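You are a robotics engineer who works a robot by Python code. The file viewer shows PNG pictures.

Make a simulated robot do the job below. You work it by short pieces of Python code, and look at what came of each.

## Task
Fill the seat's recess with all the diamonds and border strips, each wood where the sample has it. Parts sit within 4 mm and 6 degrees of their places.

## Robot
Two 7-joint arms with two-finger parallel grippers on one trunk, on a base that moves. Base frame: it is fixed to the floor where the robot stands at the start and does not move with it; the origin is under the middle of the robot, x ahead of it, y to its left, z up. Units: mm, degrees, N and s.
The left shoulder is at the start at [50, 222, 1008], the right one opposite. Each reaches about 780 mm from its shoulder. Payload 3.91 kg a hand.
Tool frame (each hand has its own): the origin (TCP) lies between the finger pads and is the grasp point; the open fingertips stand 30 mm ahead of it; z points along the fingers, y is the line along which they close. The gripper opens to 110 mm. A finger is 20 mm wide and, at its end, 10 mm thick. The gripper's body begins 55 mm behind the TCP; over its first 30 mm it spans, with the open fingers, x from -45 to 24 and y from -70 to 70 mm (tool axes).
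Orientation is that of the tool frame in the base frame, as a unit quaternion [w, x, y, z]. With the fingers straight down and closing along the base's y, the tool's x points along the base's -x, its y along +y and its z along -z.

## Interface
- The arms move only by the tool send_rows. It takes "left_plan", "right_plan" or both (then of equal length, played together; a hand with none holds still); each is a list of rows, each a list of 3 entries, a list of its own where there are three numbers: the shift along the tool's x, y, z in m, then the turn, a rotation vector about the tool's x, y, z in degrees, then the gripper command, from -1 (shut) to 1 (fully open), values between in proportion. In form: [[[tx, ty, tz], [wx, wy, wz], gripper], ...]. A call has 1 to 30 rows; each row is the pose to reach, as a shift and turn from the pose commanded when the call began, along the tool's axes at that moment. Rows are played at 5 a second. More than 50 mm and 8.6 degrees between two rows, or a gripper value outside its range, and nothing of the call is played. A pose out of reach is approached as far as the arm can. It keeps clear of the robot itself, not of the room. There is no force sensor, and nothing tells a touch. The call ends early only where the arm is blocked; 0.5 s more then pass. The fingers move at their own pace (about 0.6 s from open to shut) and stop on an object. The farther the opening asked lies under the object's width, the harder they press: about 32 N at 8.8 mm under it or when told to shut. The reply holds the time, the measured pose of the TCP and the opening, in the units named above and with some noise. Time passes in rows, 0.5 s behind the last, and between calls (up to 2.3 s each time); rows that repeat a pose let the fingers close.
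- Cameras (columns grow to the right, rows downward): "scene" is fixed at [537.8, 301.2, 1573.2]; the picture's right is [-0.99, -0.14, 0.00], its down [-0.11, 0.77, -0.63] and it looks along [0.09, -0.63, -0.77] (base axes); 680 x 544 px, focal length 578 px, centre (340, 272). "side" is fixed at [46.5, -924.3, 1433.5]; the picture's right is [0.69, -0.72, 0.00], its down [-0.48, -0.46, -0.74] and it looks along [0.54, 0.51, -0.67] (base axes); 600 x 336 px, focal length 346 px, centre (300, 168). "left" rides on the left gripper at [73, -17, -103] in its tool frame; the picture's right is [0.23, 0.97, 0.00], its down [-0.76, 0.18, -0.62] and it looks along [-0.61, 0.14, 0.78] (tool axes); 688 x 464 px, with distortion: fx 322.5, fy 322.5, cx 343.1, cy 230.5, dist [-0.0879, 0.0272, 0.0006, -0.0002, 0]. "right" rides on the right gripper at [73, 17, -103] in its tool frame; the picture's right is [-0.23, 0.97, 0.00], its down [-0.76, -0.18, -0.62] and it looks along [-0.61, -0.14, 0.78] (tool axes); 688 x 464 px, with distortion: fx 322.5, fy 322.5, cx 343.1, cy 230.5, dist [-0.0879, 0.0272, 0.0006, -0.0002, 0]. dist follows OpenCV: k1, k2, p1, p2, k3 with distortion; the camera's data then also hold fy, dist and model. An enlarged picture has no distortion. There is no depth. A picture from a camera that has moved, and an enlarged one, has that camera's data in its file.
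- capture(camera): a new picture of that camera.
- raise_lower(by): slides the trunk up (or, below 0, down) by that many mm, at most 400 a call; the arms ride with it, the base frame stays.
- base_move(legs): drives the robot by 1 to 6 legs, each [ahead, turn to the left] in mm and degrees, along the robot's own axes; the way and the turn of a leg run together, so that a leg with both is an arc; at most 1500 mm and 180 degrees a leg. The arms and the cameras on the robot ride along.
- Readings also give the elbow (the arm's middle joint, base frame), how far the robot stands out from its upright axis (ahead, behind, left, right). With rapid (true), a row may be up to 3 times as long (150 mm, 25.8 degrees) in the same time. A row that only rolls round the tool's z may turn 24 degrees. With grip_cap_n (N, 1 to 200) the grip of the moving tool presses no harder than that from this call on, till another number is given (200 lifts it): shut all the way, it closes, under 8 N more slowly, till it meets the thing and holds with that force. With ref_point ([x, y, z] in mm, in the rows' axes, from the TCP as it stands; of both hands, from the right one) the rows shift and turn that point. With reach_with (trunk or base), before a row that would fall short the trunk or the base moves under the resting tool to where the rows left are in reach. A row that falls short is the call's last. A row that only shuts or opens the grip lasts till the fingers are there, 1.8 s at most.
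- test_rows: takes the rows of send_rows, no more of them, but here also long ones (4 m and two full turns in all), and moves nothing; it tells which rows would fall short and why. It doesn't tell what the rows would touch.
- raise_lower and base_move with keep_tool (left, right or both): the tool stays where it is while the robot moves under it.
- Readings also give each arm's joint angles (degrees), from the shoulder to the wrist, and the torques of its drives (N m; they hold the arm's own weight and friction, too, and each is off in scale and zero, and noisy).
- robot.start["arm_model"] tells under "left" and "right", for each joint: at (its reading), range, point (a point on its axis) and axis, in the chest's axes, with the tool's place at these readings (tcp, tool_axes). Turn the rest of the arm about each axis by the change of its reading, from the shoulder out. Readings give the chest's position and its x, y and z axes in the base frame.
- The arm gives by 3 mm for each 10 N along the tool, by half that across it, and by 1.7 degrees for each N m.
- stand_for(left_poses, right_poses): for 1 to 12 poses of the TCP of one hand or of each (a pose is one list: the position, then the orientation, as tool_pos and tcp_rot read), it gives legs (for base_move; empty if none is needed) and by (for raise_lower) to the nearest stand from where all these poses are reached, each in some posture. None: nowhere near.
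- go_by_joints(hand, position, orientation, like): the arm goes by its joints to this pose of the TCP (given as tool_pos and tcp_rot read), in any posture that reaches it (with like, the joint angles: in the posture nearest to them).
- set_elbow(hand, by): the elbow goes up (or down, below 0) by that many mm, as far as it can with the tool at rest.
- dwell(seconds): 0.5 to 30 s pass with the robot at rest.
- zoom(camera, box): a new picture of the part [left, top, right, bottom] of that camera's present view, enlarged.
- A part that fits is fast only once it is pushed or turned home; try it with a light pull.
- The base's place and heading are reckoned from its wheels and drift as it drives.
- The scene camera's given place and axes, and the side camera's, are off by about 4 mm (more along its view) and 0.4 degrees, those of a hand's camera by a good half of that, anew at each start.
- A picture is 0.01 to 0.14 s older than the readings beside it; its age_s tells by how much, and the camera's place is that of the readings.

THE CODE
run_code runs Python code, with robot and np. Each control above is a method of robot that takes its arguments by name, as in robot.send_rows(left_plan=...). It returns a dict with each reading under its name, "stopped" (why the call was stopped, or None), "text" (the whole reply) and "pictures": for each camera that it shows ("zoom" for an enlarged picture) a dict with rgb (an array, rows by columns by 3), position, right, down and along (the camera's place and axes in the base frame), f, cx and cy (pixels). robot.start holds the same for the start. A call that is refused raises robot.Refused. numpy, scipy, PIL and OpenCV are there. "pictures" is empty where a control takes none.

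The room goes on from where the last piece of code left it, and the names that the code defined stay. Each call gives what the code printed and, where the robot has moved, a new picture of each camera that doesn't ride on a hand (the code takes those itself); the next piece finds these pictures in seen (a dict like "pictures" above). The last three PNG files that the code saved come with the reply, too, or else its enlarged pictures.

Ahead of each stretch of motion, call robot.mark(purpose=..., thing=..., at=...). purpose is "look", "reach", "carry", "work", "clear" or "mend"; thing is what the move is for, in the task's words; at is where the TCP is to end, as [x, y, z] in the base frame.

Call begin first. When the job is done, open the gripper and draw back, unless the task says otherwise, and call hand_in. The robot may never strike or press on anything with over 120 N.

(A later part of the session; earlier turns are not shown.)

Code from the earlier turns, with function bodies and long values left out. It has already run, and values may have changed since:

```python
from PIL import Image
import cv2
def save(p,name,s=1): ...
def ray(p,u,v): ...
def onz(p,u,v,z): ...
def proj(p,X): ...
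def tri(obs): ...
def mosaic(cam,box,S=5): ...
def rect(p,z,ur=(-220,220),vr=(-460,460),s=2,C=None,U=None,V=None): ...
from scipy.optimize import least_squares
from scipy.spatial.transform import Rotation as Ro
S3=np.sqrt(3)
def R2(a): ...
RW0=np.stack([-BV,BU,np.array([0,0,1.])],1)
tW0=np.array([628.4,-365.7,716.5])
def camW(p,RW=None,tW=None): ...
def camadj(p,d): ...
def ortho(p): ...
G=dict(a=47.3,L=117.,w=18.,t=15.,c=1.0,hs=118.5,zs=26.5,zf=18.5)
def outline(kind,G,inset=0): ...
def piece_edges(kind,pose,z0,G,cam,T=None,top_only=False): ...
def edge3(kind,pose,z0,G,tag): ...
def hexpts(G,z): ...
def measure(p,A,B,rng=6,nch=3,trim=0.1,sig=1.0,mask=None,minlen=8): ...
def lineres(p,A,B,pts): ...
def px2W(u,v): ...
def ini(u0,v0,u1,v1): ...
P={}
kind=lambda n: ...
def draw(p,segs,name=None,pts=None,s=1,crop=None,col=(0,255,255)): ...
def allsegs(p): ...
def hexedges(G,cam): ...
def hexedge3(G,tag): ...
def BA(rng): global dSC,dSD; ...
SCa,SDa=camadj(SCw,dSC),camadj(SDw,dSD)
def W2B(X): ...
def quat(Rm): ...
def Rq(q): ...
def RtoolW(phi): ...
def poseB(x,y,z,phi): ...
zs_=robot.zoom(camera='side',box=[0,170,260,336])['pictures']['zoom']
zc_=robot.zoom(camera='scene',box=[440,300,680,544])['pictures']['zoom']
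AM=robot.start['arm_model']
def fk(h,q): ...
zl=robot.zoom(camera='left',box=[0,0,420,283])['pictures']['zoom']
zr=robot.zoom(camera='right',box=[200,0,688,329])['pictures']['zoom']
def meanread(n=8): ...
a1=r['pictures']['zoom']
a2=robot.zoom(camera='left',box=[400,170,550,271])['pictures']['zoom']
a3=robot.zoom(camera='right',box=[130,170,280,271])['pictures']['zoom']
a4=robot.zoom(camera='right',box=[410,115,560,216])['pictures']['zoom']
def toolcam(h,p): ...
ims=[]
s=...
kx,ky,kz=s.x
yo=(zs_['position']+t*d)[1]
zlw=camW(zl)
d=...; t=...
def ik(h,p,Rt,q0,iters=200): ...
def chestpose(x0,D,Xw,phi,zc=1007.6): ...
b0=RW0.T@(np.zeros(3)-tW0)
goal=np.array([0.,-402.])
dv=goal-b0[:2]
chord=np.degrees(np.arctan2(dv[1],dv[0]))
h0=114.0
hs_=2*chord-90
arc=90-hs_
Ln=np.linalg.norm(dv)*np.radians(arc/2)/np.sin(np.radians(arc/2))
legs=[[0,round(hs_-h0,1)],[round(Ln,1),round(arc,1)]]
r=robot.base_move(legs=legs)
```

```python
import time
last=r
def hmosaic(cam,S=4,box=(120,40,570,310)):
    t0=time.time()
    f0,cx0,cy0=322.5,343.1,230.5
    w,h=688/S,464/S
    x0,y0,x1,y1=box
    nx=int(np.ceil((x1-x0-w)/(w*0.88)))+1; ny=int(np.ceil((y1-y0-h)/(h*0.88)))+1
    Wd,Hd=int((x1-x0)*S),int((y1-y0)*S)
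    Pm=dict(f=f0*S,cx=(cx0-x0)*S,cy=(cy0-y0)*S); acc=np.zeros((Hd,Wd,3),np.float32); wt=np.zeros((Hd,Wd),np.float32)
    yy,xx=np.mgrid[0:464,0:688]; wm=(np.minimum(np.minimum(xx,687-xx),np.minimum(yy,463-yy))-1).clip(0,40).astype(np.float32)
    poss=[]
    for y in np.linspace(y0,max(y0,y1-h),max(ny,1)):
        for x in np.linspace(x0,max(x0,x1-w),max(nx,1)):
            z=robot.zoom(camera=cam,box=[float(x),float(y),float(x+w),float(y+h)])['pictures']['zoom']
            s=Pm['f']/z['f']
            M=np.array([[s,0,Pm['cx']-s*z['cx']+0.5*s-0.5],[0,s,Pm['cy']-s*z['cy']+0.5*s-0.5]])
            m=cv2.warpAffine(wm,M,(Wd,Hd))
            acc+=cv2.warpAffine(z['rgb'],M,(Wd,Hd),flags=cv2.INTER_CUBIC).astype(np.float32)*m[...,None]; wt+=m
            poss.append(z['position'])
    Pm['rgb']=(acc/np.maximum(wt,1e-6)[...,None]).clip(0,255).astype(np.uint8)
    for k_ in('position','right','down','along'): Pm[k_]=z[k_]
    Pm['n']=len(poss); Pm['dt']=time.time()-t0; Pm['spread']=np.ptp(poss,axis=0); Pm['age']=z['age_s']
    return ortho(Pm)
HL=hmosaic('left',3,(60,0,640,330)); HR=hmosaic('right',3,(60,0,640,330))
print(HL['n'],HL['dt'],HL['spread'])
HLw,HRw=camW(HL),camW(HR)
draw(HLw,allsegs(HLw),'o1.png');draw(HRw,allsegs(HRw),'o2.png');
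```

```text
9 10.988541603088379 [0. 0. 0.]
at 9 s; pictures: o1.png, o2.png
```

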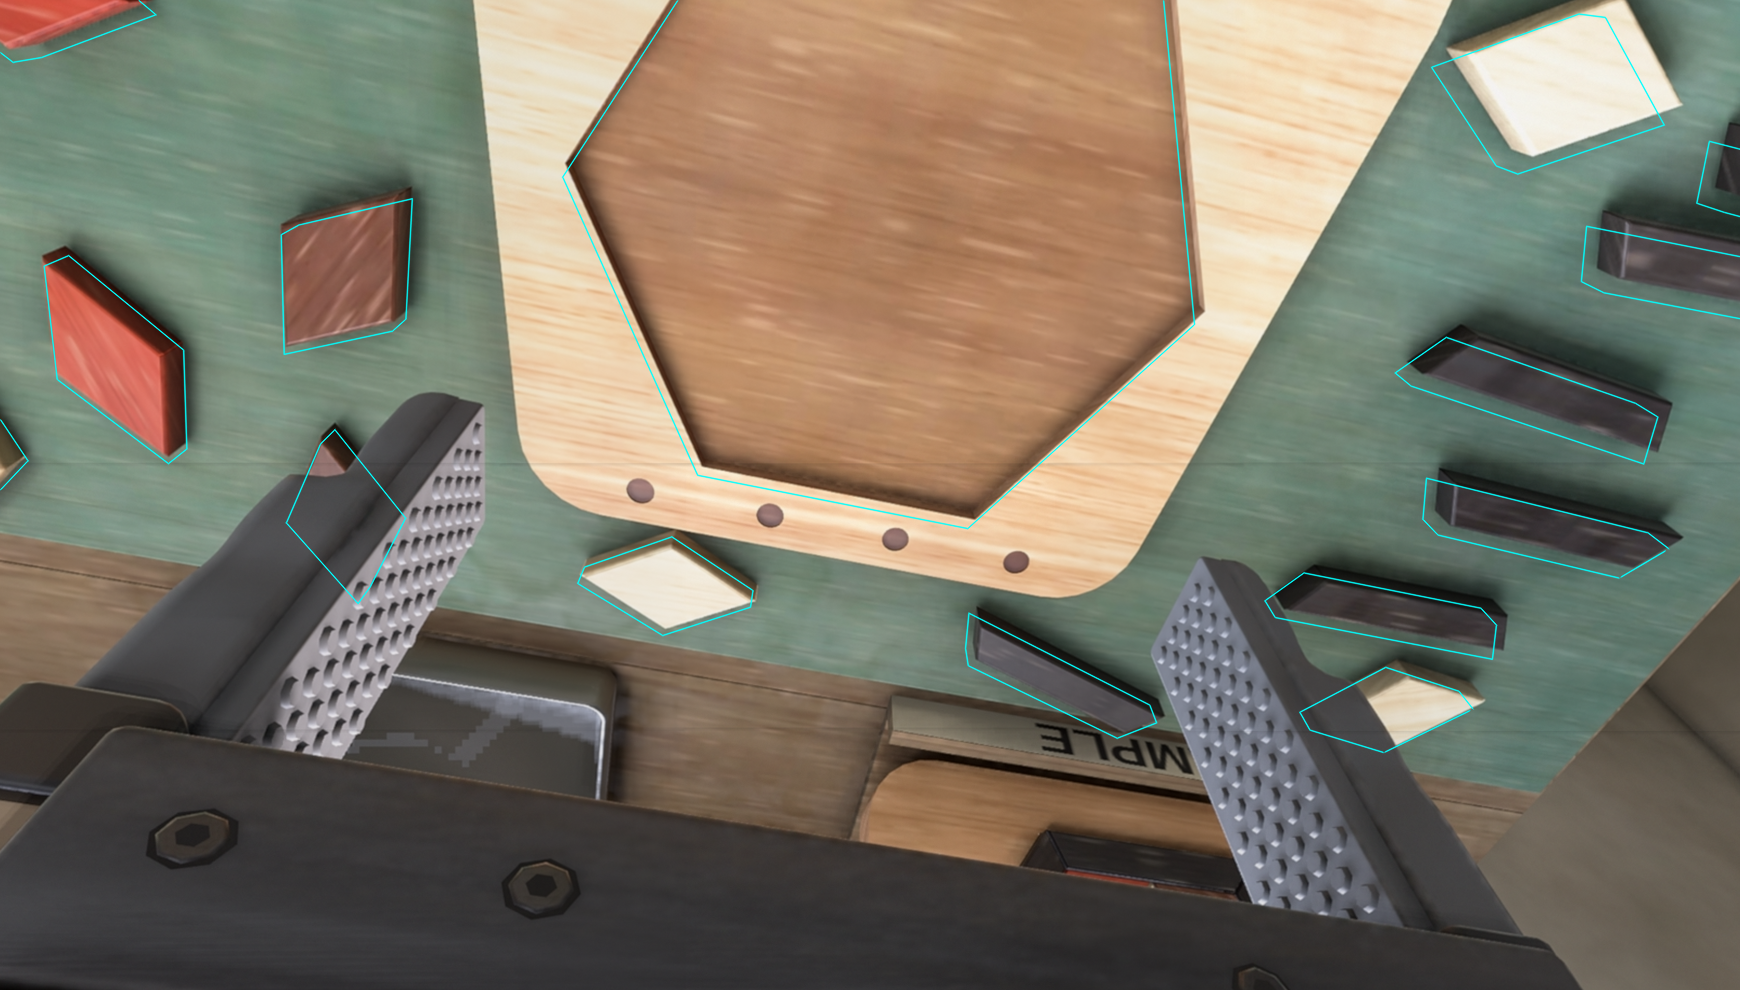

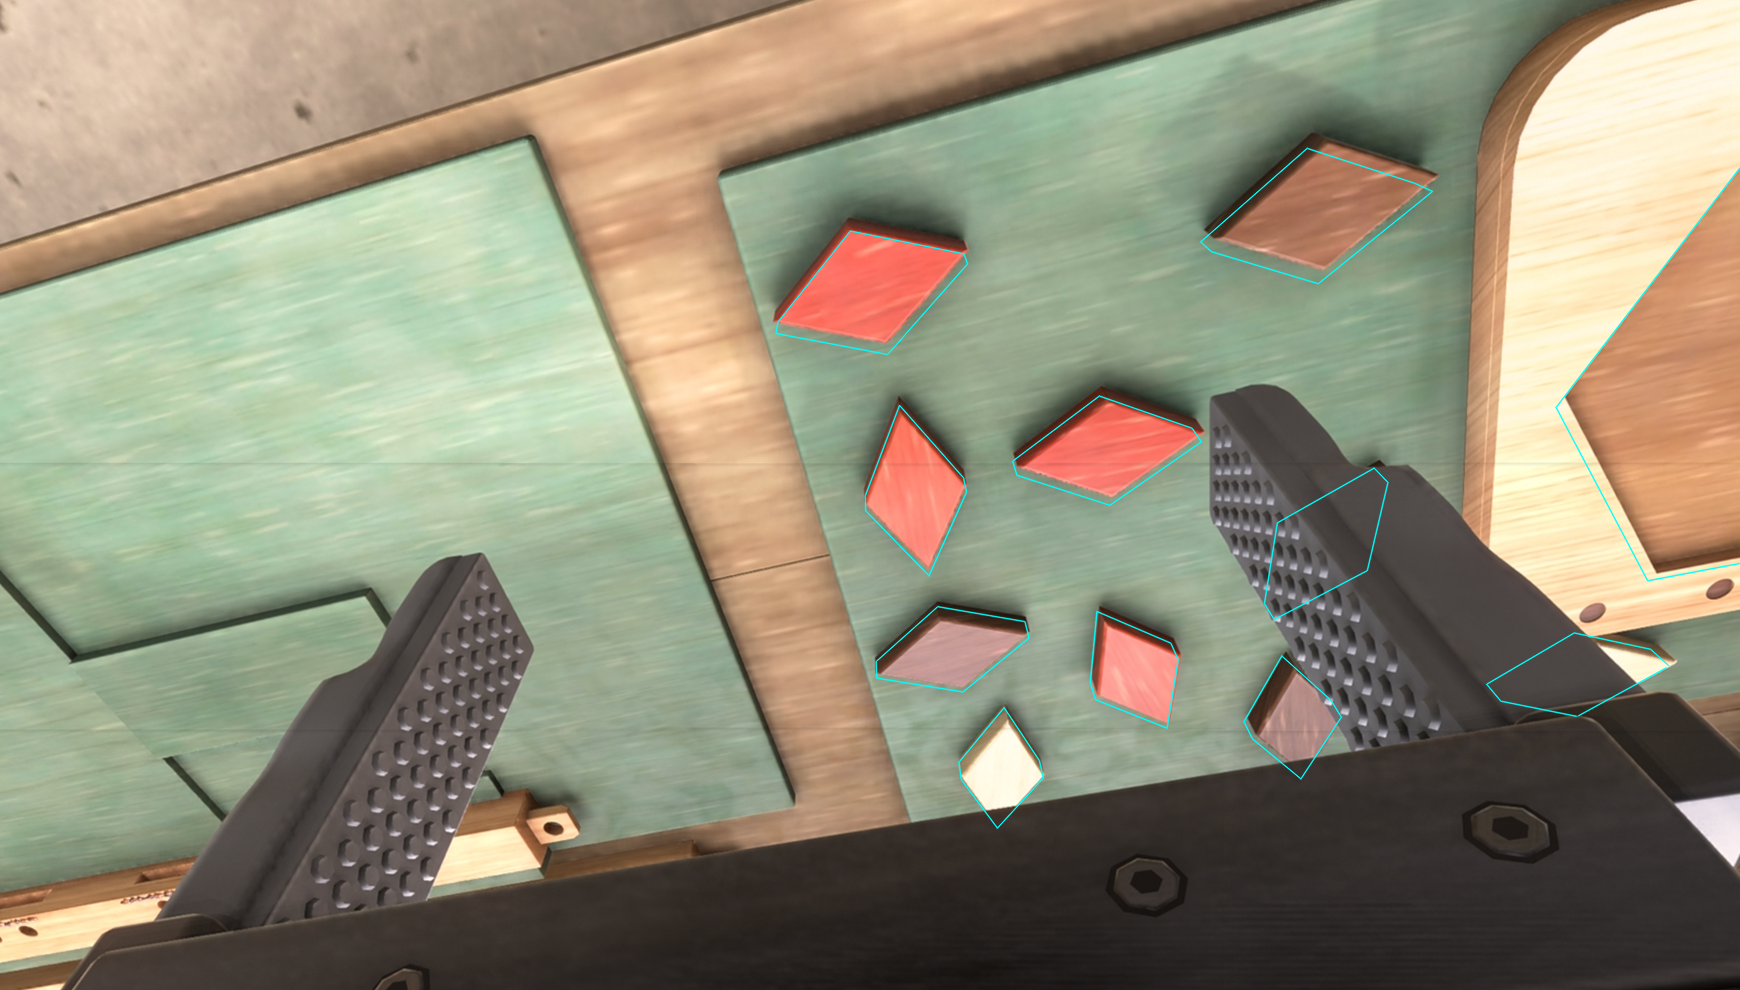

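```python
MOUNT={}
for h,s_ in (('left',-1),('right',1)):
    Rt_=np.diag([-1.,1,-1]); p_=robot.start['pictures'][h]
    rr=np.array([-s_*0.2268,0.9739,0]); al=np.array([-0.607,-s_*0.1413,0.782]); al/=np.linalg.norm(al); rr-=al*(rr@al); rr/=np.linalg.norm(rr)
    MOUNT[h]=(np.stack([rr,np.cross(al,rr),al],1),np.array([73.,s_*17,-103]))
def camRt(p): return np.stack([p['right'],p['down'],p['along']],1),p['position']
def withRt(p,Rm,t):
    q=dict(p); q['position']=np.array(t); q['right'],q['down'],q['along']=Rm.T; return q
def mul(A,B): return A[0]@B[0],A[0]@B[1]+A[1]
def inv(A): return A[0].T,-A[0].T@A[1]
def rv(v): return cv2.Rodrigues(np.radians(np.asarray(v,float)))[0]
def vr(Rm): return np.degrees(Ro.from_matrix(Rm).as_rotvec())
HE={h:MOUNT[h] for h in MOUNT}   # camera in tool frame (calibrated later)
Z0={n:0. for n in P}
def prism_planes(kd,pose,z0,grow=0.):
    O=outline(kd,G)@R2(pose[2]).T+pose[:2]; N=[];Dd=[]
    for i in range(4):
        d=O[(i+1)%4]-O[i]; n=np.array([d[1],-d[0],0])/np.linalg.norm(d); N.append(n); Dd.append(n[:2]@O[i]+grow)
    N+=[[0,0,1.],[0,0,-1.]]; Dd+=[z0+G['t']+grow,-z0]
    return np.array(N),np.array(Dd)
def xplanes(pl,T): N=pl[0]@T[0].T; return N,pl[1]+N@T[1]
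def boxpl(lo,hi): return np.vstack([np.eye(3),-np.eye(3)]),np.r_[hi,-np.array(lo,float)]
def hits(c,X,pl):
    N,Dd=pl; den=(X-c)@N.T; num=Dd-N@c
    with np.errstate(divide='ignore',invalid='ignore'): t=num/den
    t0=np.where(den<0,t,-np.inf).max(1); t1=np.where(den>0,t,np.inf).min(1)
    return (np.maximum(t0,0)<np.minimum(t1,1))
def gripper_occ(T,gap,m=1.5):
    out=[]
    for s in(-1,1):
        for (z0,z1,th,xw) in((8,30.3,11,10),(-60,14,18,11),(-60,-30,26,16)):
            y=sorted([s*(gap/2-m),s*(gap/2+th+m)])
            out.append(xplanes(boxpl([-xw-m,y[0],z0],[xw+m,y[1],z1+m]),T))
    out.append(xplanes(boxpl([-60,-80,-95],[24,80,-55]),T))
    return out
def seat_hides(c,X):
    t=(G['zs']+0.3-c[2])/(X[:,2]-c[2]); Q=c+t[:,None]*(X-c)
    ang=np.radians(30+60*np.arange(6)); inhex=(Q[:,:2]@np.stack([np.cos(ang),np.sin(ang)])).max(1)<G['hs']*S3/2-0.5
    return (X[:,2]<G['zs']-0.1)&(np.abs(Q[:,0])<156)&(Q[:,1]<138)&(Q[:,1]>-136)&~inhex
def vis_runs(c,A,B,occ,seat=True,n=41):
    s=np.linspace(0,1,n); X=A+s[:,None]*(B-A); v=np.ones(n,bool)
    for pl in occ: v&=~hits(c,X,pl)
    if seat: v&=~seat_hides(c,X)
    runs=[];i=0
    while i<n:
        if v[i]:
            j=i
            while j+1<n and v[j+1]: j+=1
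            if j-i>=3: runs.append((s[i],s[j]))
            i=j+1
        else: i+=1
    return runs
def meas_edge(p,A,B,occ,rng,step=12.,end=1.5,sig=1.2,seat=True):
    """measure along the visible, in-picture parts; chunks of about step mm"""
    Ln=np.linalg.norm(B-A); out=[]
    for s0,s1 in vis_runs(p['position'],A,B,occ,seat):
        s0+=end/Ln; s1-=end/Ln
        if (s1-s0)*Ln<3: continue
        e=np.linspace(s0,s1,max(1,int(round((s1-s0)*Ln/step)))+1)
        for u0,u1 in zip(e[:-1],e[1:]):
            out+=measure(p,A+u0*(B-A),A+u1*(B-A),rng=rng,nch=1,trim=0.0,sig=sig,minlen=5)
    return np.array(out)
def collect(p,h,gap,rng,use=None,extra_occ=(),hexa=True):
    T=mul(camRt(p),inv(HE[h])); gocc=gripper_occ(T,gap)+list(extra_occ)
    pls={n:prism_planes(kind(n),P[n],Z0[n],0.7) for n in P if Z0[n] is not None}
    obs=[]
    for n in (pls if use is None else use):
        q=proj(p,np.r_[P[n][:2],Z0[n]])
        if (np.r_[P[n][:2],0]-p['position'])@p['along']<30 or q[0]<-400 or q[1]<-400 or q[0]>p['rgb'].shape[1]+400 or q[1]>p['rgb'].shape[0]+400: continue
        occ=gocc+[pls[m] for m in pls if m!=n and np.linalg.norm(P[m][:2]-P[n][:2])<160]
        for tag,a,b in piece_edges(kind(n),P[n],Z0[n],G,p):
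            m=meas_edge(p,a,b,occ,rng)
            if len(m): obs.append((n,tag,m))
    if hexa:
        occ=gocc+list(pls.values())
        for tag,a,b in hexedges(G,p):
            if tag[0]=='F': continue
            m=meas_edge(p,a,b,occ,rng)
            if len(m): obs.append((None,tag,m))
    return obs
def oedge(n,tag): return hexedge3(G,tag) if n is None else edge3(kind(n),P[n],Z0[n],G,tag)
def fitcam(p,h,gap,rngs=(20,8,4),prior=(5,0.6),**kw):
    d=np.zeros(6)
    for rng in rngs:
        obs=collect(camadj(p,d),h,gap,rng,**kw); E=[oedge(n,t) for n,t,m in obs]
        def f(x):
            c=camadj(p,x); return np.concatenate([lineres(c,a,b,o[2])/(0.5 if o[0] is None else 1.0) for (a,b),o in zip(E,obs)]+[x[:3]/prior[0],x[3:]/prior[1]])
        s=least_squares(f,d,loss='cauchy',f_scale=max(1,rng/4)); d=s.x
    cov=np.linalg.inv(s.jac.T@s.jac)
    return camadj(p,d),d,obs,np.median(np.abs(s.fun[:-6])),np.sqrt(np.diag(cov))
def showobs(p,obs,name,s=1):
    return draw(p,[oedge(n,t) for n,t,m in obs],name,pts=np.vstack([o[2] for o in obs]),s=s)
cL,dL,oL,eL,sL=fitcam(HLw,'left',110,rngs=(25,12,6,3)); print(dL.round(2),eL,sL.round(3))
cR,dR,oR,eR,sR=fitcam(HRw,'right',110,rngs=(20,10,5,3)); print(dR.round(2),eR,sR.round(3))
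showobs(cL,oL,'o1.png');showobs(cR,oR,'o2.png');
for h,pp in(('left',HL),('right',HR)):
    T=mul(camRt(pp),inv(MOUNT[h])); print(h,T[1].round(1),last[h+'_tool_pos'],np.round(quat(T[0]),4),last[h+'_tcp_rot'])
```

```text
[ 1.41  4.51 -1.85  0.11  0.08 -0.18] 0.34270530700898444 [0.212 0.513 0.184 0.072 0.027 0.012]
[ 0.87  6.28 -2.65 -0.09  0.04 -0.02] 0.1672678382679656 [0.793 0.645 0.705 0.102 0.097 0.031]
left [ 605.1 -376.8 1015.5] [606.6, -376.5, 1013.5] [-2.000e-04  2.150e-01  9.766e-01 -5.000e-04] [0.0, 0.215, 0.977, -0.001]
right [ 329.4 -657.1 1032. ] [330.7, -657.5, 1030.4] [-7.000e-04  2.153e-01  9.766e-01  7.000e-04] [0.0, 0.215, 0.977, 0.0]
at 9 s; pictures: o1.png, o2.png
```

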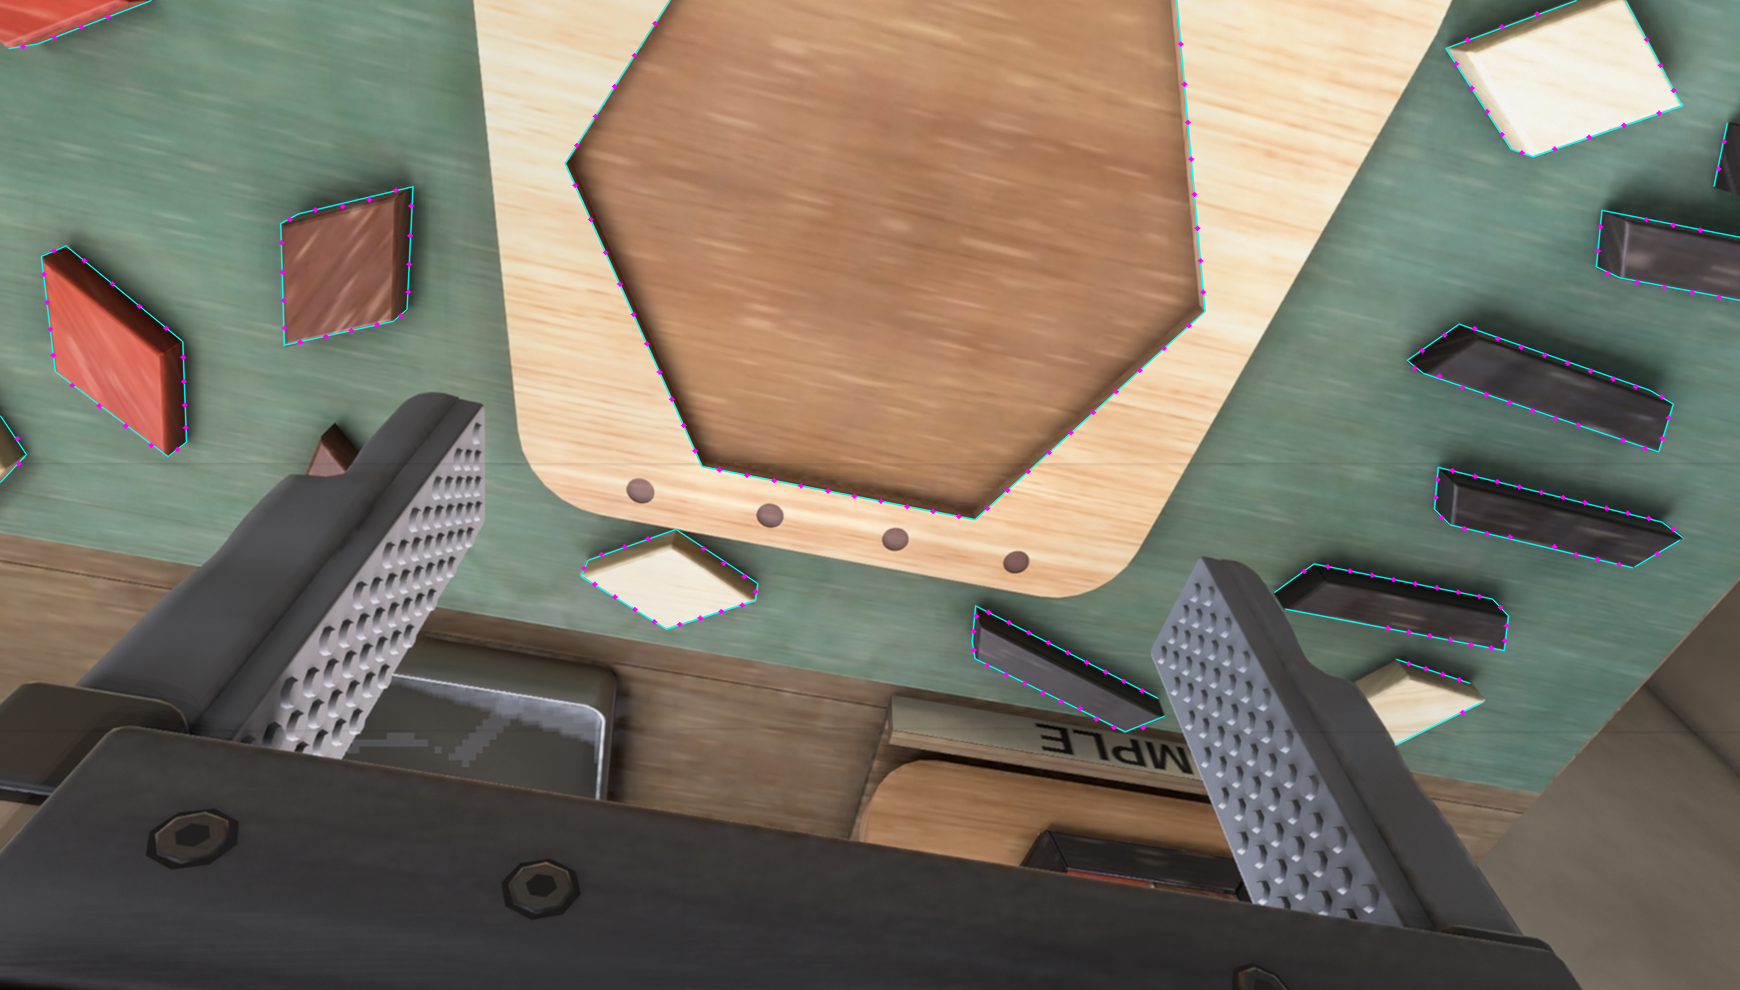

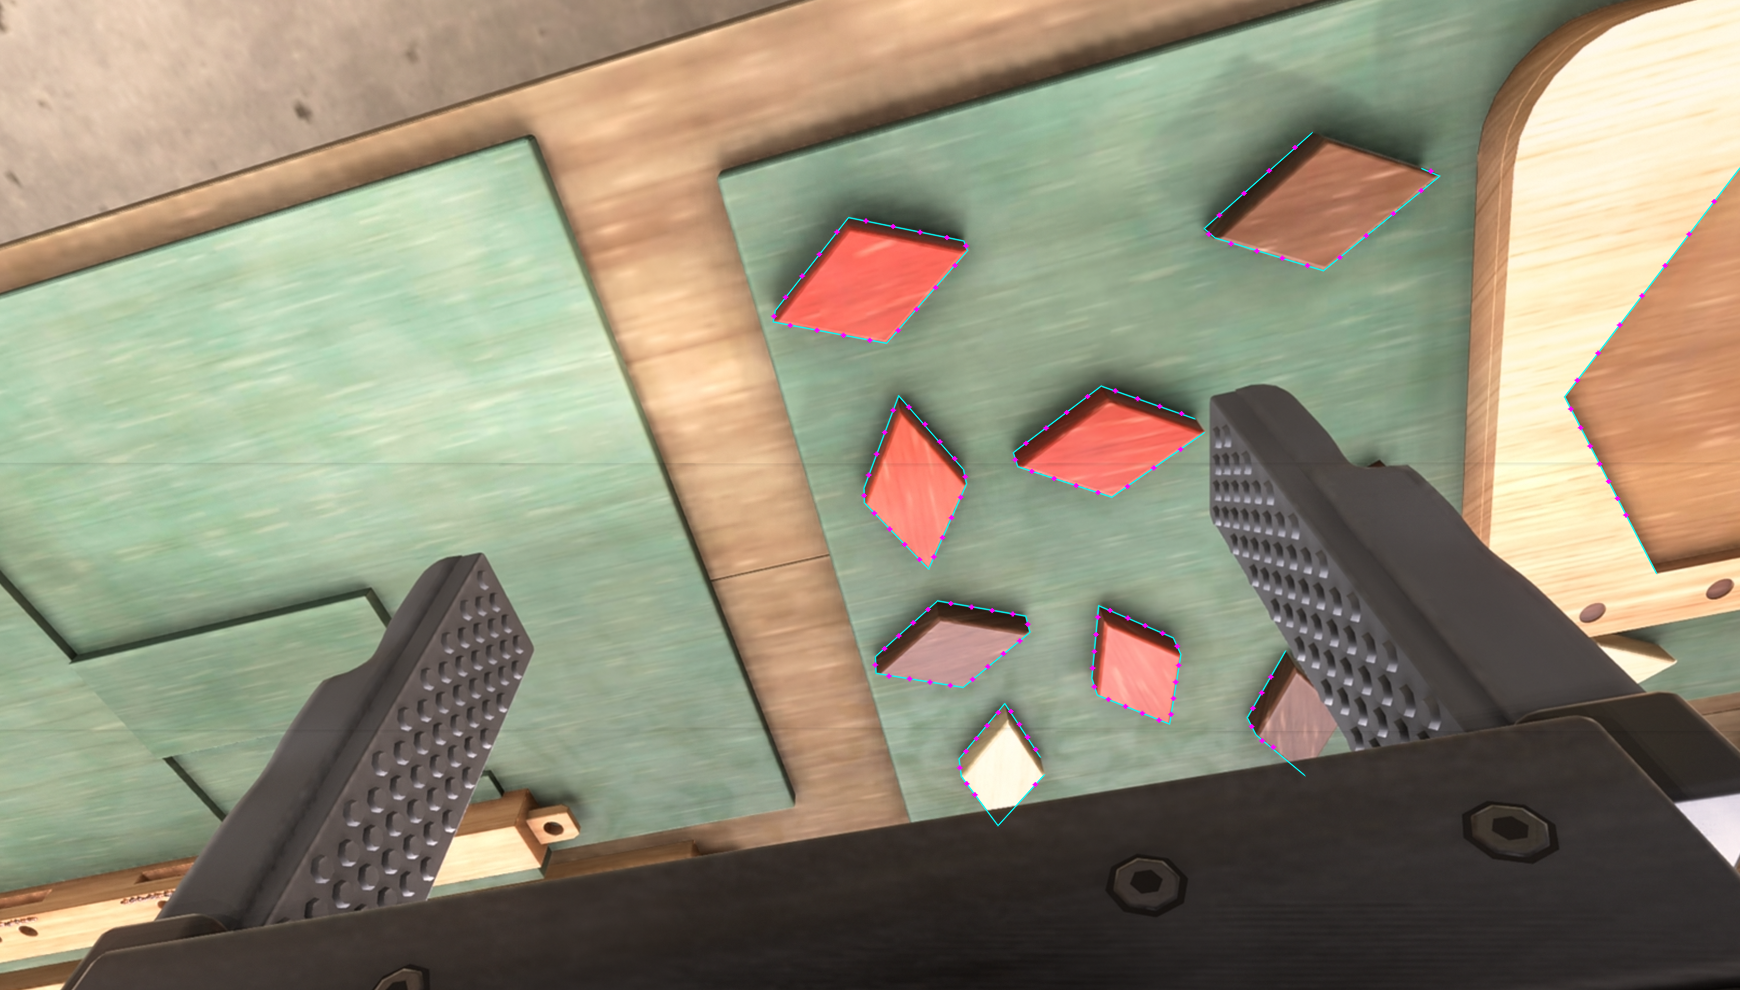

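```python
FG=dict(dy=0.5,hw=9.7,zt=30.)
def pad_edges(gap,F):
    E={}
    for s in(-1,1):
        y=s*(gap/2+F['dy']); hw=F['hw']; zt=F['zt']
        E[(s,'tip')]=(np.array([hw-1.5,y,zt]),np.array([-hw+1.5,y,zt]))
        E[(s,'front')]=(np.array([hw,y,zt-2]),np.array([hw,y,-15.]))
        E[(s,'back')]=(np.array([-hw,y,zt-2]),np.array([-hw,y,0.]))
    return E
FM={'left':hmosaic('left',6,(140,120,530,260)),'right':hmosaic('right',6,(140,120,530,260))}
guess={'left':np.array([0,1.2,-0.8,0,0,0]),'right':np.array([0,0.,0,0,0,0])}
for h in FM:
    c=camadj(withRt(FM[h],*MOUNT[h]),guess[h])
    draw(c,list(pad_edges(110,FG).values()),'f_%s.png'%h)
```

```text
at 9 s; pictures: none, as the robot has not moved
```

View /workdir/runs/start0/f_left.png

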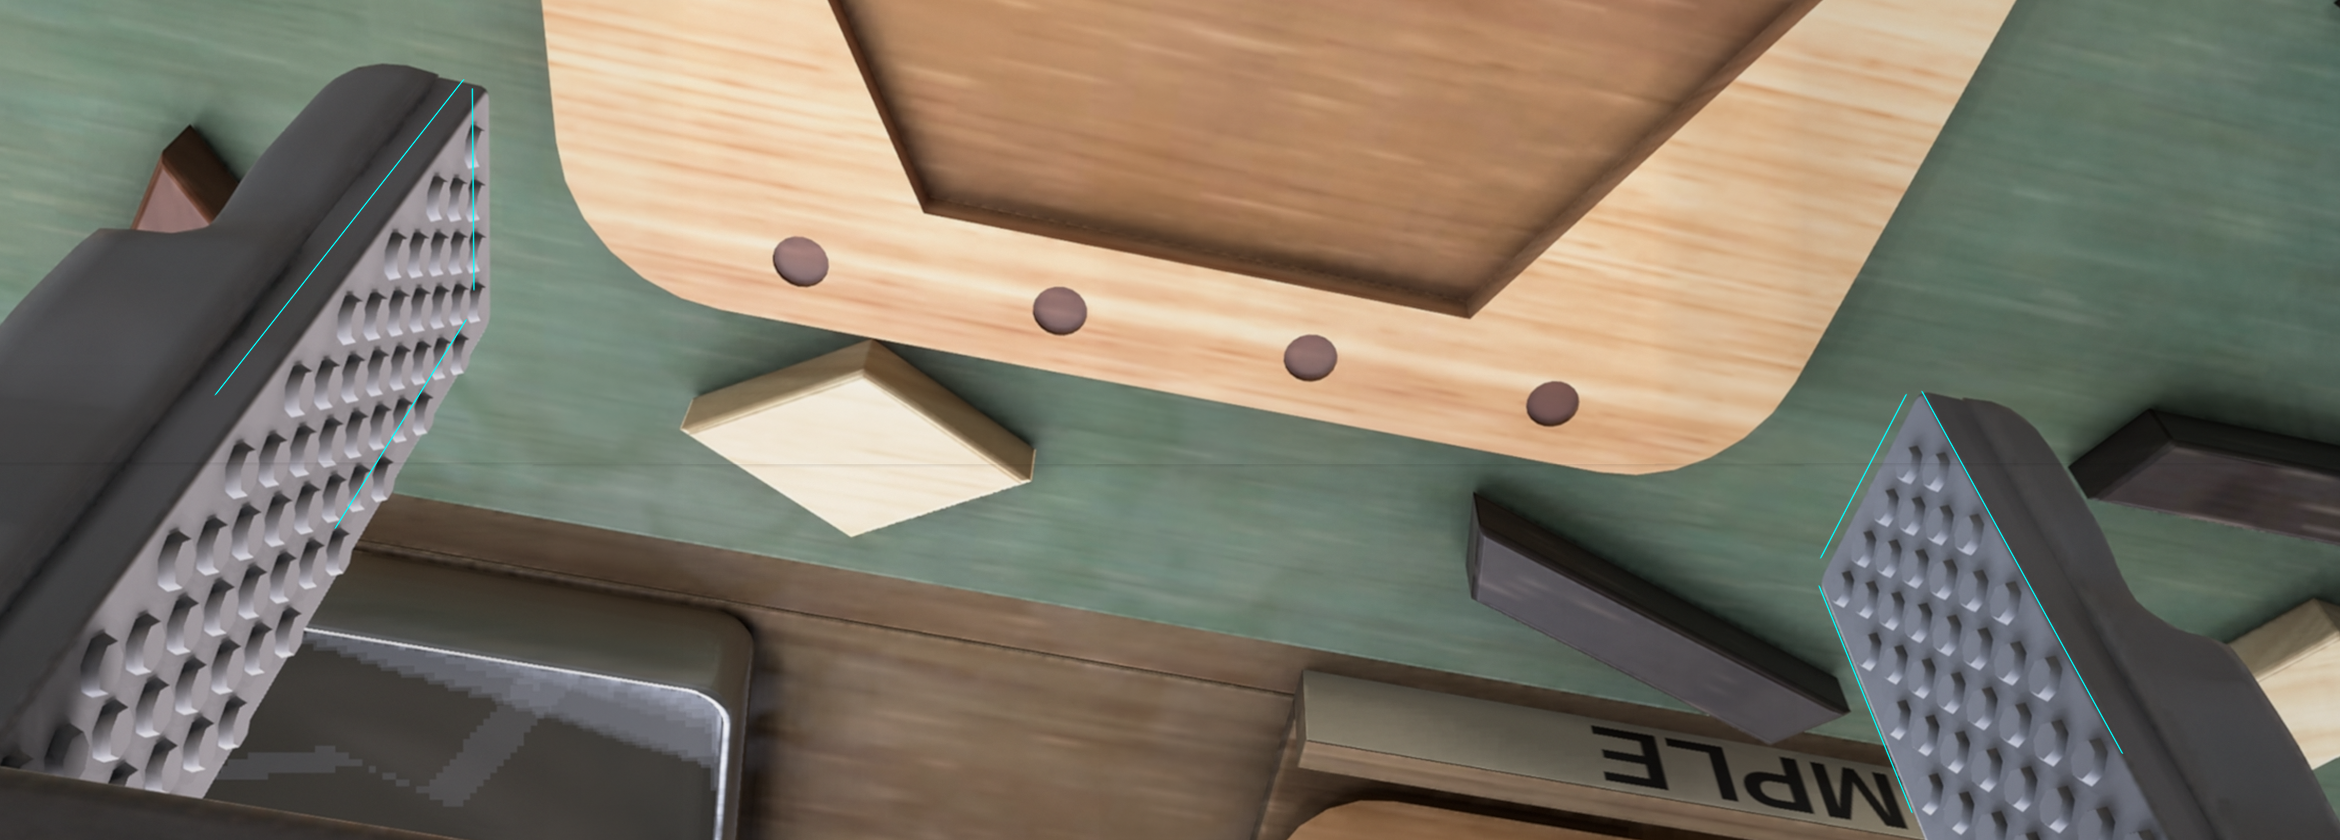

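View /workdir/runs/start0/f_right.png

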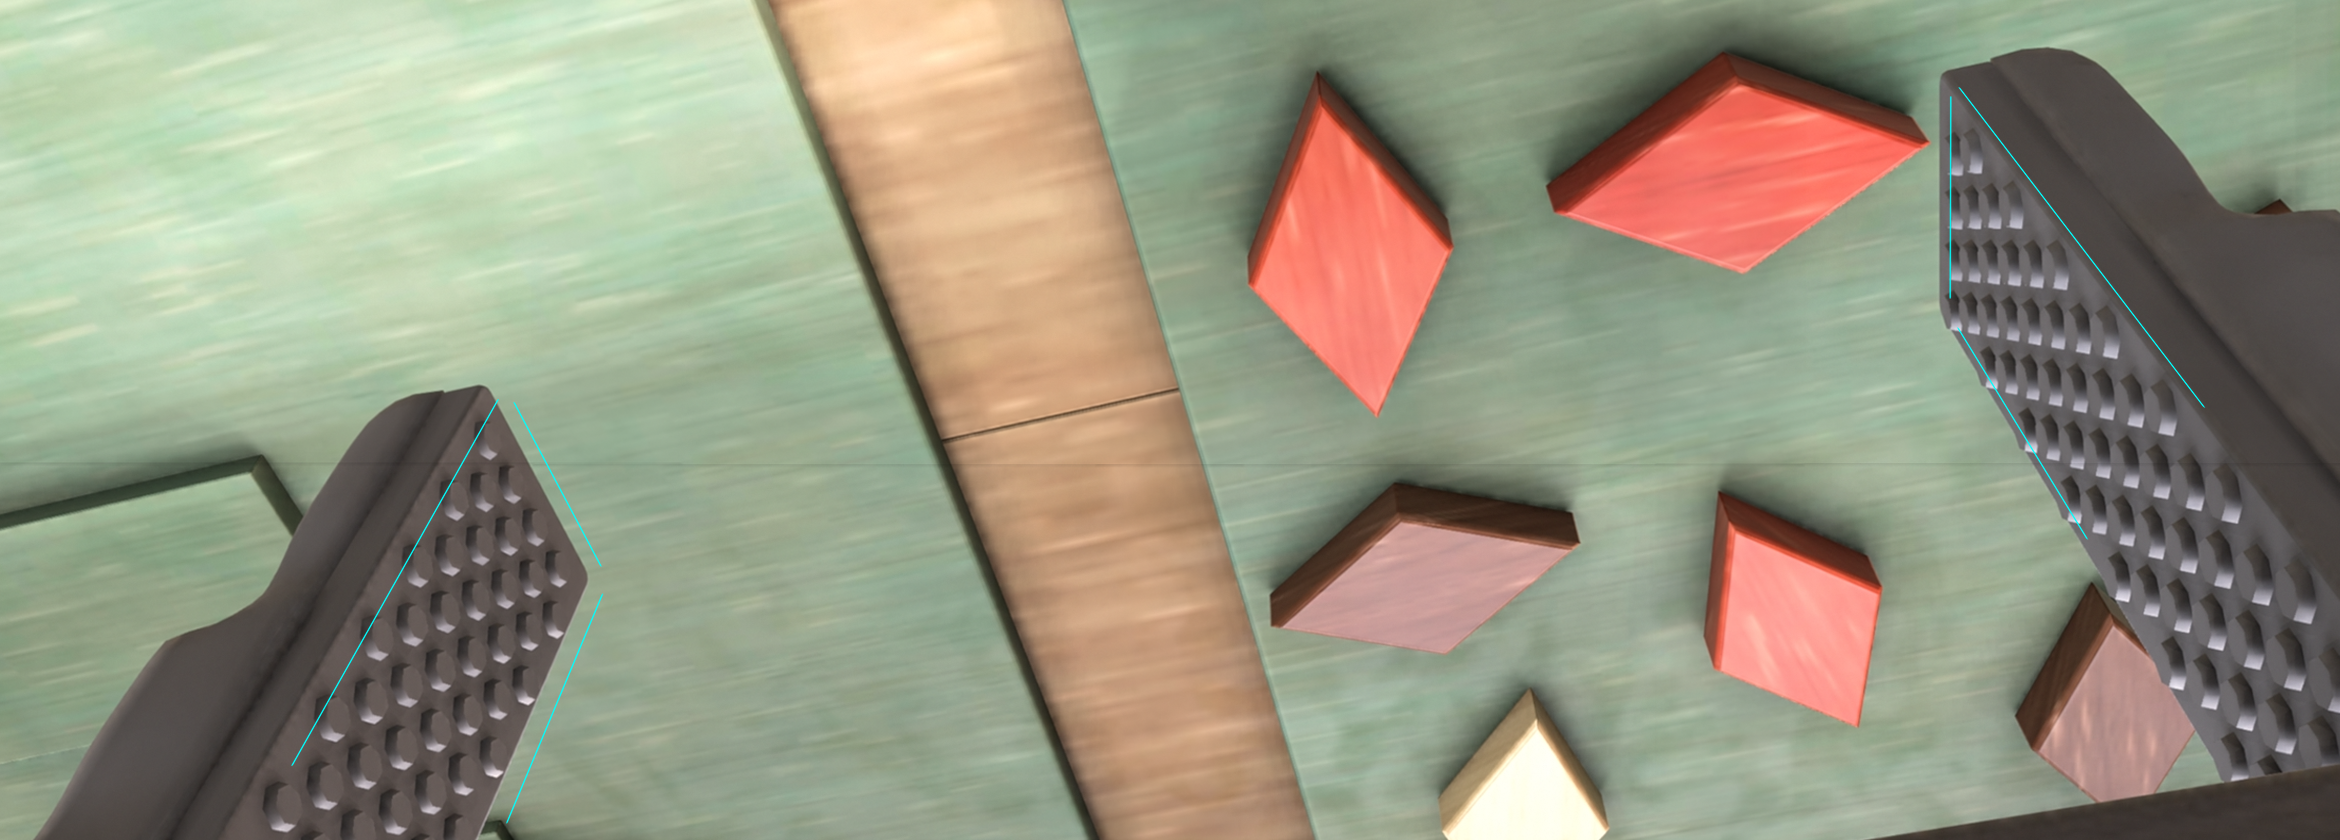

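```python
man={'left':{(-1,'tip'):[(489,100),(489,310)],(-1,'front'):[(470,118),(300,358),(100,620)],(-1,'back'):[(480,342),(350,555),(205,795)],
 (1,'tip'):[(1915,402),(1825,577)],(1,'front'):[(1930,412),(2100,728)],(1,'back'):[(1825,603),(1920,835)]},
 'right':{(-1,'tip'):[(492,396),(583,568)],(-1,'front'):[(472,415),(290,735)],(-1,'back'):[(582,595),(478,835)],
 (1,'tip'):[(1940,85),(1940,300)],(1,'front'):[(1958,103),(2300,545)],(1,'back'):[(1950,330),(2222,775)]}}
fobs={h:{k_:np.array(v,float) for k_,v in man[h].items()} for h in man}
def fitfing(fobs,x0=None):
    def f(x):
        F=dict(dy=x[12],hw=x[13],zt=30.); E=pad_edges(110,F); r=[]
        for i,h in enumerate(('left','right')):
            c=camadj(withRt(FM[h],*MOUNT[h]),x[6*i:6*i+6])
            for k_,m in fobs[h].items(): r.append(lineres(c,*E[k_],m)/1.0)
            r+=[x[6*i:6*i+3]/2.5,x[6*i+3:6*i+6]/0.25]
        r.append([(x[12]-0.5)/0.5,(x[13]-9.7)/0.5]); return np.concatenate(r)
    s=least_squares(f,np.r_[np.zeros(12),0.5,9.7] if x0 is None else x0,loss='soft_l1')
    print(s.x.round(2),np.median(np.abs(s.fun)).round(2),np.sqrt(np.diag(np.linalg.inv(s.jac.T@s.jac))).round(2)); return s.x
xf=fitfing(fobs)
for it in range(2):
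    FG.update(dy=xf[12],hw=xf[13]); E=pad_edges(110,FG)
    for i,h in enumerate(('left','right')):
        c=camadj(withRt(FM[h],*MOUNT[h]),xf[6*i:6*i+6])
        fobs[h]={k_:np.array(measure(c,*E[k_],rng=4,nch=5,trim=0.03,sig=1.5)) for k_ in E}
    xf=fitfing(fobs,xf)
FG.update(dy=xf[12],hw=xf[13]); E=pad_edges(110,FG); ims=[]
for i,h in enumerate(('left','right')):
    c=camadj(withRt(FM[h],*MOUNT[h]),xf[6*i:6*i+6]); HE[h]=camRt(c)
    ims.append(draw(c,list(E.values()),pts=np.vstack(list(fobs[h].values()))))
    print(h,{k_:lineres(c,*E[k_],m).round(1) for k_,m in fobs[h].items()})
Image.fromarray(np.vstack(ims)).save('f.png')
```

```text
[ 1.52 -0.44 -0.7  -0.15 -0.04 -0.09 -0.76  0.02  0.67 -0.25  0.06 -0.24
  0.49  9.5 ] 0.57 [0.63 0.38 1.   0.08 0.16 0.13 0.61 0.39 0.98 0.09 0.14 0.11 0.4  0.08]
Traceback (most recent call last):
  File "code18", line 23, in <module>
    xf=fitfing(fobs,xf)
  File "code18", line 15, in fitfing
    s=least_squares(f,np.r_[np.zeros(12),0.5,9.7] if x0 is None else x0,loss='soft_l1')
  File "code18", line 12, in f
    for k_,m in fobs[h].items(): r.append(lineres(c,*E[k_],m)/1.0)
                                          ~~~~~~~^^^^^^^^^^^^
  File "code7", line 77, in lineres
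    return (pts[:,:2]-a)@np.array([-d[1],d[0]])
            ~~~^^^^^^
IndexError: too many indices for array: array is 1-dimensional, but 2 were indexed
at 9 s; pictures: none, as the robot has not moved
```

```python
for it in range(2):
    FG.update(dy=xf[12],hw=xf[13]); E=pad_edges(110,FG)
    for i,h in enumerate(('left','right')):
        c=camadj(withRt(FM[h],*MOUNT[h]),xf[6*i:6*i+6])
        fobs[h]={k_:np.array(measure(c,*E[k_],rng=4,nch=5,trim=0.03,sig=1.5)) for k_ in E}
        fobs[h]={k_:m for k_,m in fobs[h].items() if len(m)}
    xf=fitfing(fobs,xf)
FG.update(dy=xf[12],hw=xf[13]); E=pad_edges(110,FG); ims=[]
for i,h in enumerate(('left','right')):
    c=camadj(withRt(FM[h],*MOUNT[h]),xf[6*i:6*i+6]); HE[h]=camRt(c)
    ims.append(draw(c,list(E.values()),pts=np.vstack(list(fobs[h].values()))))
    print(h,{k_:lineres(c,*E[k_],m).round(1) for k_,m in fobs[h].items()})
Image.fromarray(np.vstack(ims)).save('f.png')
for h,c,pp in(('left',cL,HL),('right',cR,HR)):
    TW=mul(camRt(c),inv(HE[h])); TB=mul(camRt(pp),inv(MOUNT[h])); X=mul(TB,inv(TW))
    print(h,'tool in W',TW[1].round(2),vr(TW[0]@RtoolW(90).T).round(2),' W in B',X[1].round(1),vr(X[0]@RW0.T).round(2))
```

```text
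[ 1.35  0.08 -0.97 -0.03 -0.    0.06 -1.06  0.94  0.71  0.01  0.05 -0.05
  0.48  9.56] 0.1 [0.68 0.52 1.01 0.13 0.19 0.12 0.64 0.42 0.98 0.11 0.16 0.1  0.41 0.08]
[ 1.21  0.02 -0.94 -0.05 -0.02  0.05 -1.01  1.28  0.86  0.11 -0.02  0.01
  0.48  9.66] 0.18 [0.6  0.31 0.99 0.07 0.13 0.08 0.58 0.31 0.98 0.07 0.12 0.08 0.41 0.07]
left {(-1, 'tip'): array([ 0.2, -0. ,  0. , -0.1, -0.1]), (-1, 'front'): array([0.5, 0.3, 0.1, 0. , 0. ]), (-1, 'back'): array([-0.4, -0.1, -0.2, -2.2,  0.2]), (1, 'tip'): array([-0.1, -0.1,  0. ,  0.1,  0.1]), (1, 'front'): array([-0.9, -0.6, -0.5, -0.2,  0.1]), (1, 'back'): array([0.4, 0.4, 0.5, 0.5, 0.5])}
right {(-1, 'tip'): array([-0.2, -0.1,  0. ,  0.1,  0.1]), (-1, 'front'): array([-0.2, -0.1, -0.1, -0.1, -0.1]), (-1, 'back'): array([0.1, 0.2, 0.2, 0.3, 0.3]), (1, 'tip'): array([-0.1, -0.1, -0. , -0. ,  0. ]), (1, 'front'): array([ 1. ,  0.8,  0.8,  0.3, -0.1]), (1, 'back'): array([-0.4, -0.1, -0.6, -1.3, -0.9])}
left tool in W [ 21.18 -10.82 296.3 ] [ 0.08 -0.03 -0.96]  W in B [ 623.1 -361.7  719.1] [0.01 0.1  0.14]
right tool in W [ 389.77 -149.59  313.48] [-0.21  0.2  -0.88]  W in B [ 624.8 -362.8  717.8] [-0.18 -0.05  0.02]
at 9 s; pictures: none, as the robot has not moved
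```

```python
XB=(rv([0,0,0.1])@RW0,np.array([623.8,-362.1,718.6]))   # W in B
CMD={'left':mul(camRt(HL),inv(MOUNT['left'])),'right':mul(camRt(HR),inv(MOUNT['right']))}  # commanded pose in B
OFF={h:(np.zeros(3),np.zeros(3)) for h in CMD}
GRIP={'left':1.0,'right':1.0}
def g_of(gap): return float(np.clip(gap/55.-1,-1,1))
def TW(x,y,ztip,phi): return RtoolW(phi),np.array([x,y,ztip+30.])
def phi_of(Rm): return np.degrees(np.arctan2(-Rm[1,0],-Rm[0,0]))
def rowsto(h,Ts,gs):
    Ci=inv(CMD[h]); rows=[]
    for T,g in zip(Ts,gs):
        D=mul(Ci,mul(XB,T)); rows.append([[float(v) for v in D[1]/1000],[float(v) for v in vr(D[0])],float(g)])
    return rows
def wrap(a): return (a+180)%360-180
ap=G['hs']*S3/2
def strip_target(th,d=0.0):
    return np.r_[R2(th)@np.array([0,ap-G['w']/2-d]),th]
seqL=[('S3',300),('S4',0),('S2',60),('S1',120),('S5',180),('S6',240)]
Ts=[]
for n,th in seqL:
    ph=wrap(2*P[n][2])/2; dth=wrap(th-P[n][2]); tg=strip_target(th)
    Ts.append([TW(*P[n][:2],10,ph),TW(*P[n][:2],70,ph),TW(*tg[:2],70,ph+dth),TW(*tg[:2],27,ph+dth)])
    print(n,round(ph),round(ph+dth))
    r=robot.test_rows(left_plan=rowsto('left',Ts[-1],[0]*4)); print(r['text'])
r=robot.test_rows(left_plan=rowsto('left',[TW(*P['C1'][:2],10,52),TW(*P['C1'][:2],70,52)],[0]*2)); print(r['text'])
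for n in ('C3','C4','B1'):
    r=robot.test_rows(right_plan=rowsto('right',[TW(*P[n][:2],60,40),TW(*P[n][:2],10,40)],[0]*2)); print(n,r['text'])
```

```text
S3 -1 120
every row is in reach
S4 -5 0
every row is in reach
S2 0 60
every row is in reach
S1 -18 -60
every row is in reach
S5 3 0
every row is in reach
S6 0 60
every row is in reach
every row is in reach
C3 right hand would fall short: row 1, 2 (row 1: joint 1, 2 at its end (1 is at the shoulder); short by 162.0 mm and 15.0 degrees; another posture of the arm reaches the last pose; with reach_with the robot looks for a place from which the rows are in reach)
C4 right hand would fall short: row 1, 2 (row 1: joint 1, 2 at its end (1 is at the shoulder); short by 24.0 mm and 3.0 degrees; another posture of the arm reaches the last pose; with reach_with the robot looks for a place from which the rows are in reach)
B1 right hand would fall short: row 1, 2 (row 1: joint 1, 2 at its end (1 is at the shoulder); short by 69.0 mm and 7.0 degrees; another posture of the arm reaches the last pose; with reach_with the robot looks for a place from which the rows are in reach)
at 9 s; pictures: scene, side
```

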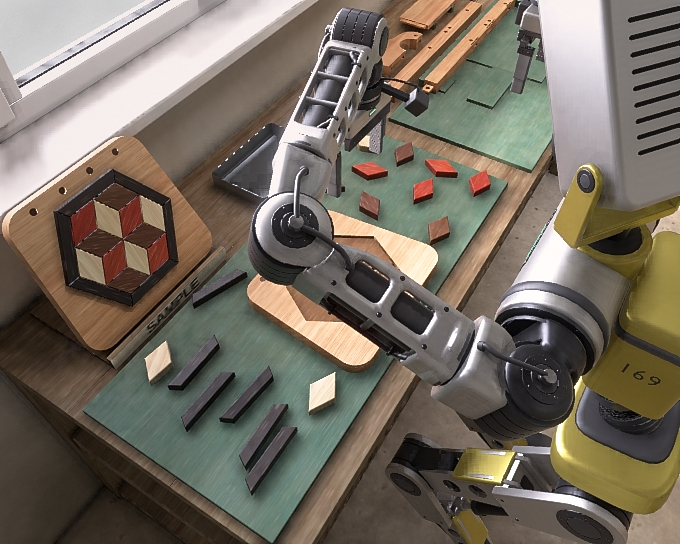

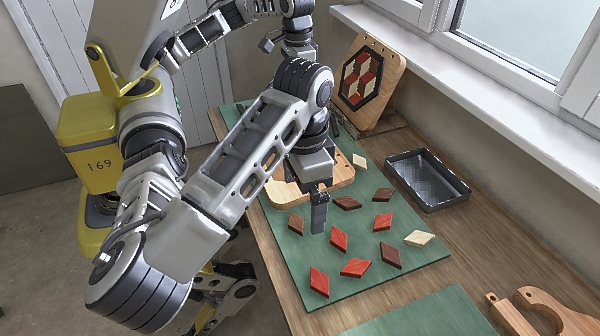

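```python
# seat outer top edges
SEAT={'back':[np.array([95.,138.]),np.array([-95.,138.])],'front':[np.array([-110.,-133.]),np.array([110.,-133.])],
      'L':[np.array([-137.5,100.]),np.array([-154.,-90.])],'R':[np.array([154.,-90.]),np.array([137.5,100.])]}
for key,cams in (('back',[SCa,SDa,cL]),('front',[SDa,SCa]),('L',[SDa,cL,SCa]),('R',[SCa,cL,SDa])):
    for it,rng in enumerate((9,4)):
        A,B=[np.r_[q,G['zs']] for q in SEAT[key]]; d=(B-A)/np.linalg.norm(B-A); nrm=np.array([d[1],-d[0],0]); fits=[]
        for c in cams:
            m=np.array(measure(c,A,B,rng=rng,nch=10,trim=0.02))
            if len(m)<4: continue
            X=onz(c,m[:,0],m[:,1],G['zs']); s_=(X-A)@d; o=(X-A)@nrm
            co=least_squares(lambda x:x[0]+x[1]*s_/np.linalg.norm(B-A)-o,[np.median(o),0],loss='cauchy',f_scale=0.1).x
            fits.append([co[0],co[0]+co[1]])
        mm=np.median(fits,0); SEAT[key]=[SEAT[key][0]+mm[0]*nrm[:2],SEAT[key][1]+mm[1]*nrm[:2]]
    print(key,np.round(fits,2).tolist(),np.round(SEAT[key],2).tolist())
def sm(s): s=np.clip(s,0,1); return s*s*(3-2*s)
CUR={}
for h in CMD:
    T=mul(inv(XB),CMD[h]); CUR[h]=np.r_[T[1][:2],T[1][2]-30,phi_of(T[0])]
def arc_path(a,b,ztop=None,rise=0.0,fall=0.0,vmax=44,wmax=8.0,nmin=4):
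    """a,b: (x,y,ztip,phi). Horizontal move and turn run between the fractions rise and 1-fall of the time."""
    a=np.array(a,float); b=np.array(b,float)
    for n in range(nmin,31):
        t=np.arange(n+1)/n; u=np.clip((t-rise)/(1-rise-fall),0,1)
        e=0.25; hp=np.where(u<e,u*u/(2*e*(1-e)),np.where(u>1-e,1-(1-u)**2/(2*e*(1-e)),(u-e/2)/(1-e)))
        Q=a+hp[:,None]*(b-a)
        if ztop is None: Q[:,2]=a[2]+(b[2]-a[2])*sm(t)
        else: Q[:,2]=ztop+(a[2]-ztop)*(1-sm(t/0.38))+(b[2]-ztop)*sm((t-0.6)/0.4)
        dQ=np.diff(Q,axis=0)
        if np.linalg.norm(dQ[:,:3],axis=1).max()<=vmax and np.abs(dQ[:,3]).max()<=wmax: return Q[1:]
    raise ValueError('too long')
TILT={h:np.zeros(3) for h in CMD}
LOG=[]
def play(h,Q,gs,**kw):
    global last
    Q=np.array(Q,float); gs=np.broadcast_to(gs,len(Q))
    Ts=[TW(*q) for q in Q]; Ts=[(rv(TILT[h])@T[0],T[1]) for T in Ts]
    r=robot.send_rows(**{h+'_plan':rowsto(h,Ts,gs)},**kw); last=r
    CMD[h]=mul(XB,Ts[-1]); CUR[h]=Q[-1].copy(); GRIP[h]=float(gs[-1])
    M=mul(inv(XB),(Rq(r[h+'_tcp_rot']),np.array(r[h+'_tool_pos'])))
    LOG.append((h,Q[-1].copy(),r))
    print(h,'t',r['time_s'],'cmd',Q[-1].round(2),'read-cmd',(M[1]-Ts[-1][1]).round(1),vr(M[0]@Ts[-1][0].T).round(2),'gap',r[h+'_finger_gap'],'q',r[h+'_joint angles'],'chest z',r['chest position'][2],'STOP '+str(r['stopped']) if r['stopped'] else '')
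    if r['stopped'] or 'short' in r['text']: print(r['text'])
    return r
def mark(pu,thing,q): robot.mark(purpose=pu,thing=thing,at=[round(float(v),1) for v in mul(XB,TW(*q))[1]])
n='S3'; tgt=np.r_[P[n][:2],28,wrap(2*P[n][2])/2]
Q=arc_path(CUR['left'],tgt,fall=0.12); print(len(Q))
mark('reach','border strip',np.r_[tgt[:2],10,tgt[3]])
r=play('left',Q,np.interp(np.arange(len(Q)),[0,len(Q)*0.7],[1,g_of(36)]))
```

```text
back [[-0.12, -0.05], [0.0, -0.0], [0.09, 0.03]] [[95.0, 134.82], [-95.0, 134.78]]
front [[0.11, 0.04], [-0.11, -0.04]] [[-110.0, -134.75], [110.0, -134.78]]
L [[-0.0, 0.22], [0.14, 0.0], [-0.01, -0.03]] [[-135.07, 99.79], [-153.44, -90.05]]
R [[0.0, -0.05], [0.12, 0.0], [-0.14, 0.01]] [[153.49, -90.04], [135.24, 99.8]]
18
left t 12.9 cmd [-319.21   57.77   28.     -1.4 ] read-cmd [-0.9 -0.6 -0.5] [ 0.22  0.13 -0.02] gap 36.0 q [86.4, 60.2, -92.5, 93.3, 87.7, -84.4, -57.2] chest z 1006.2
at 13 s; pictures: scene, side
```

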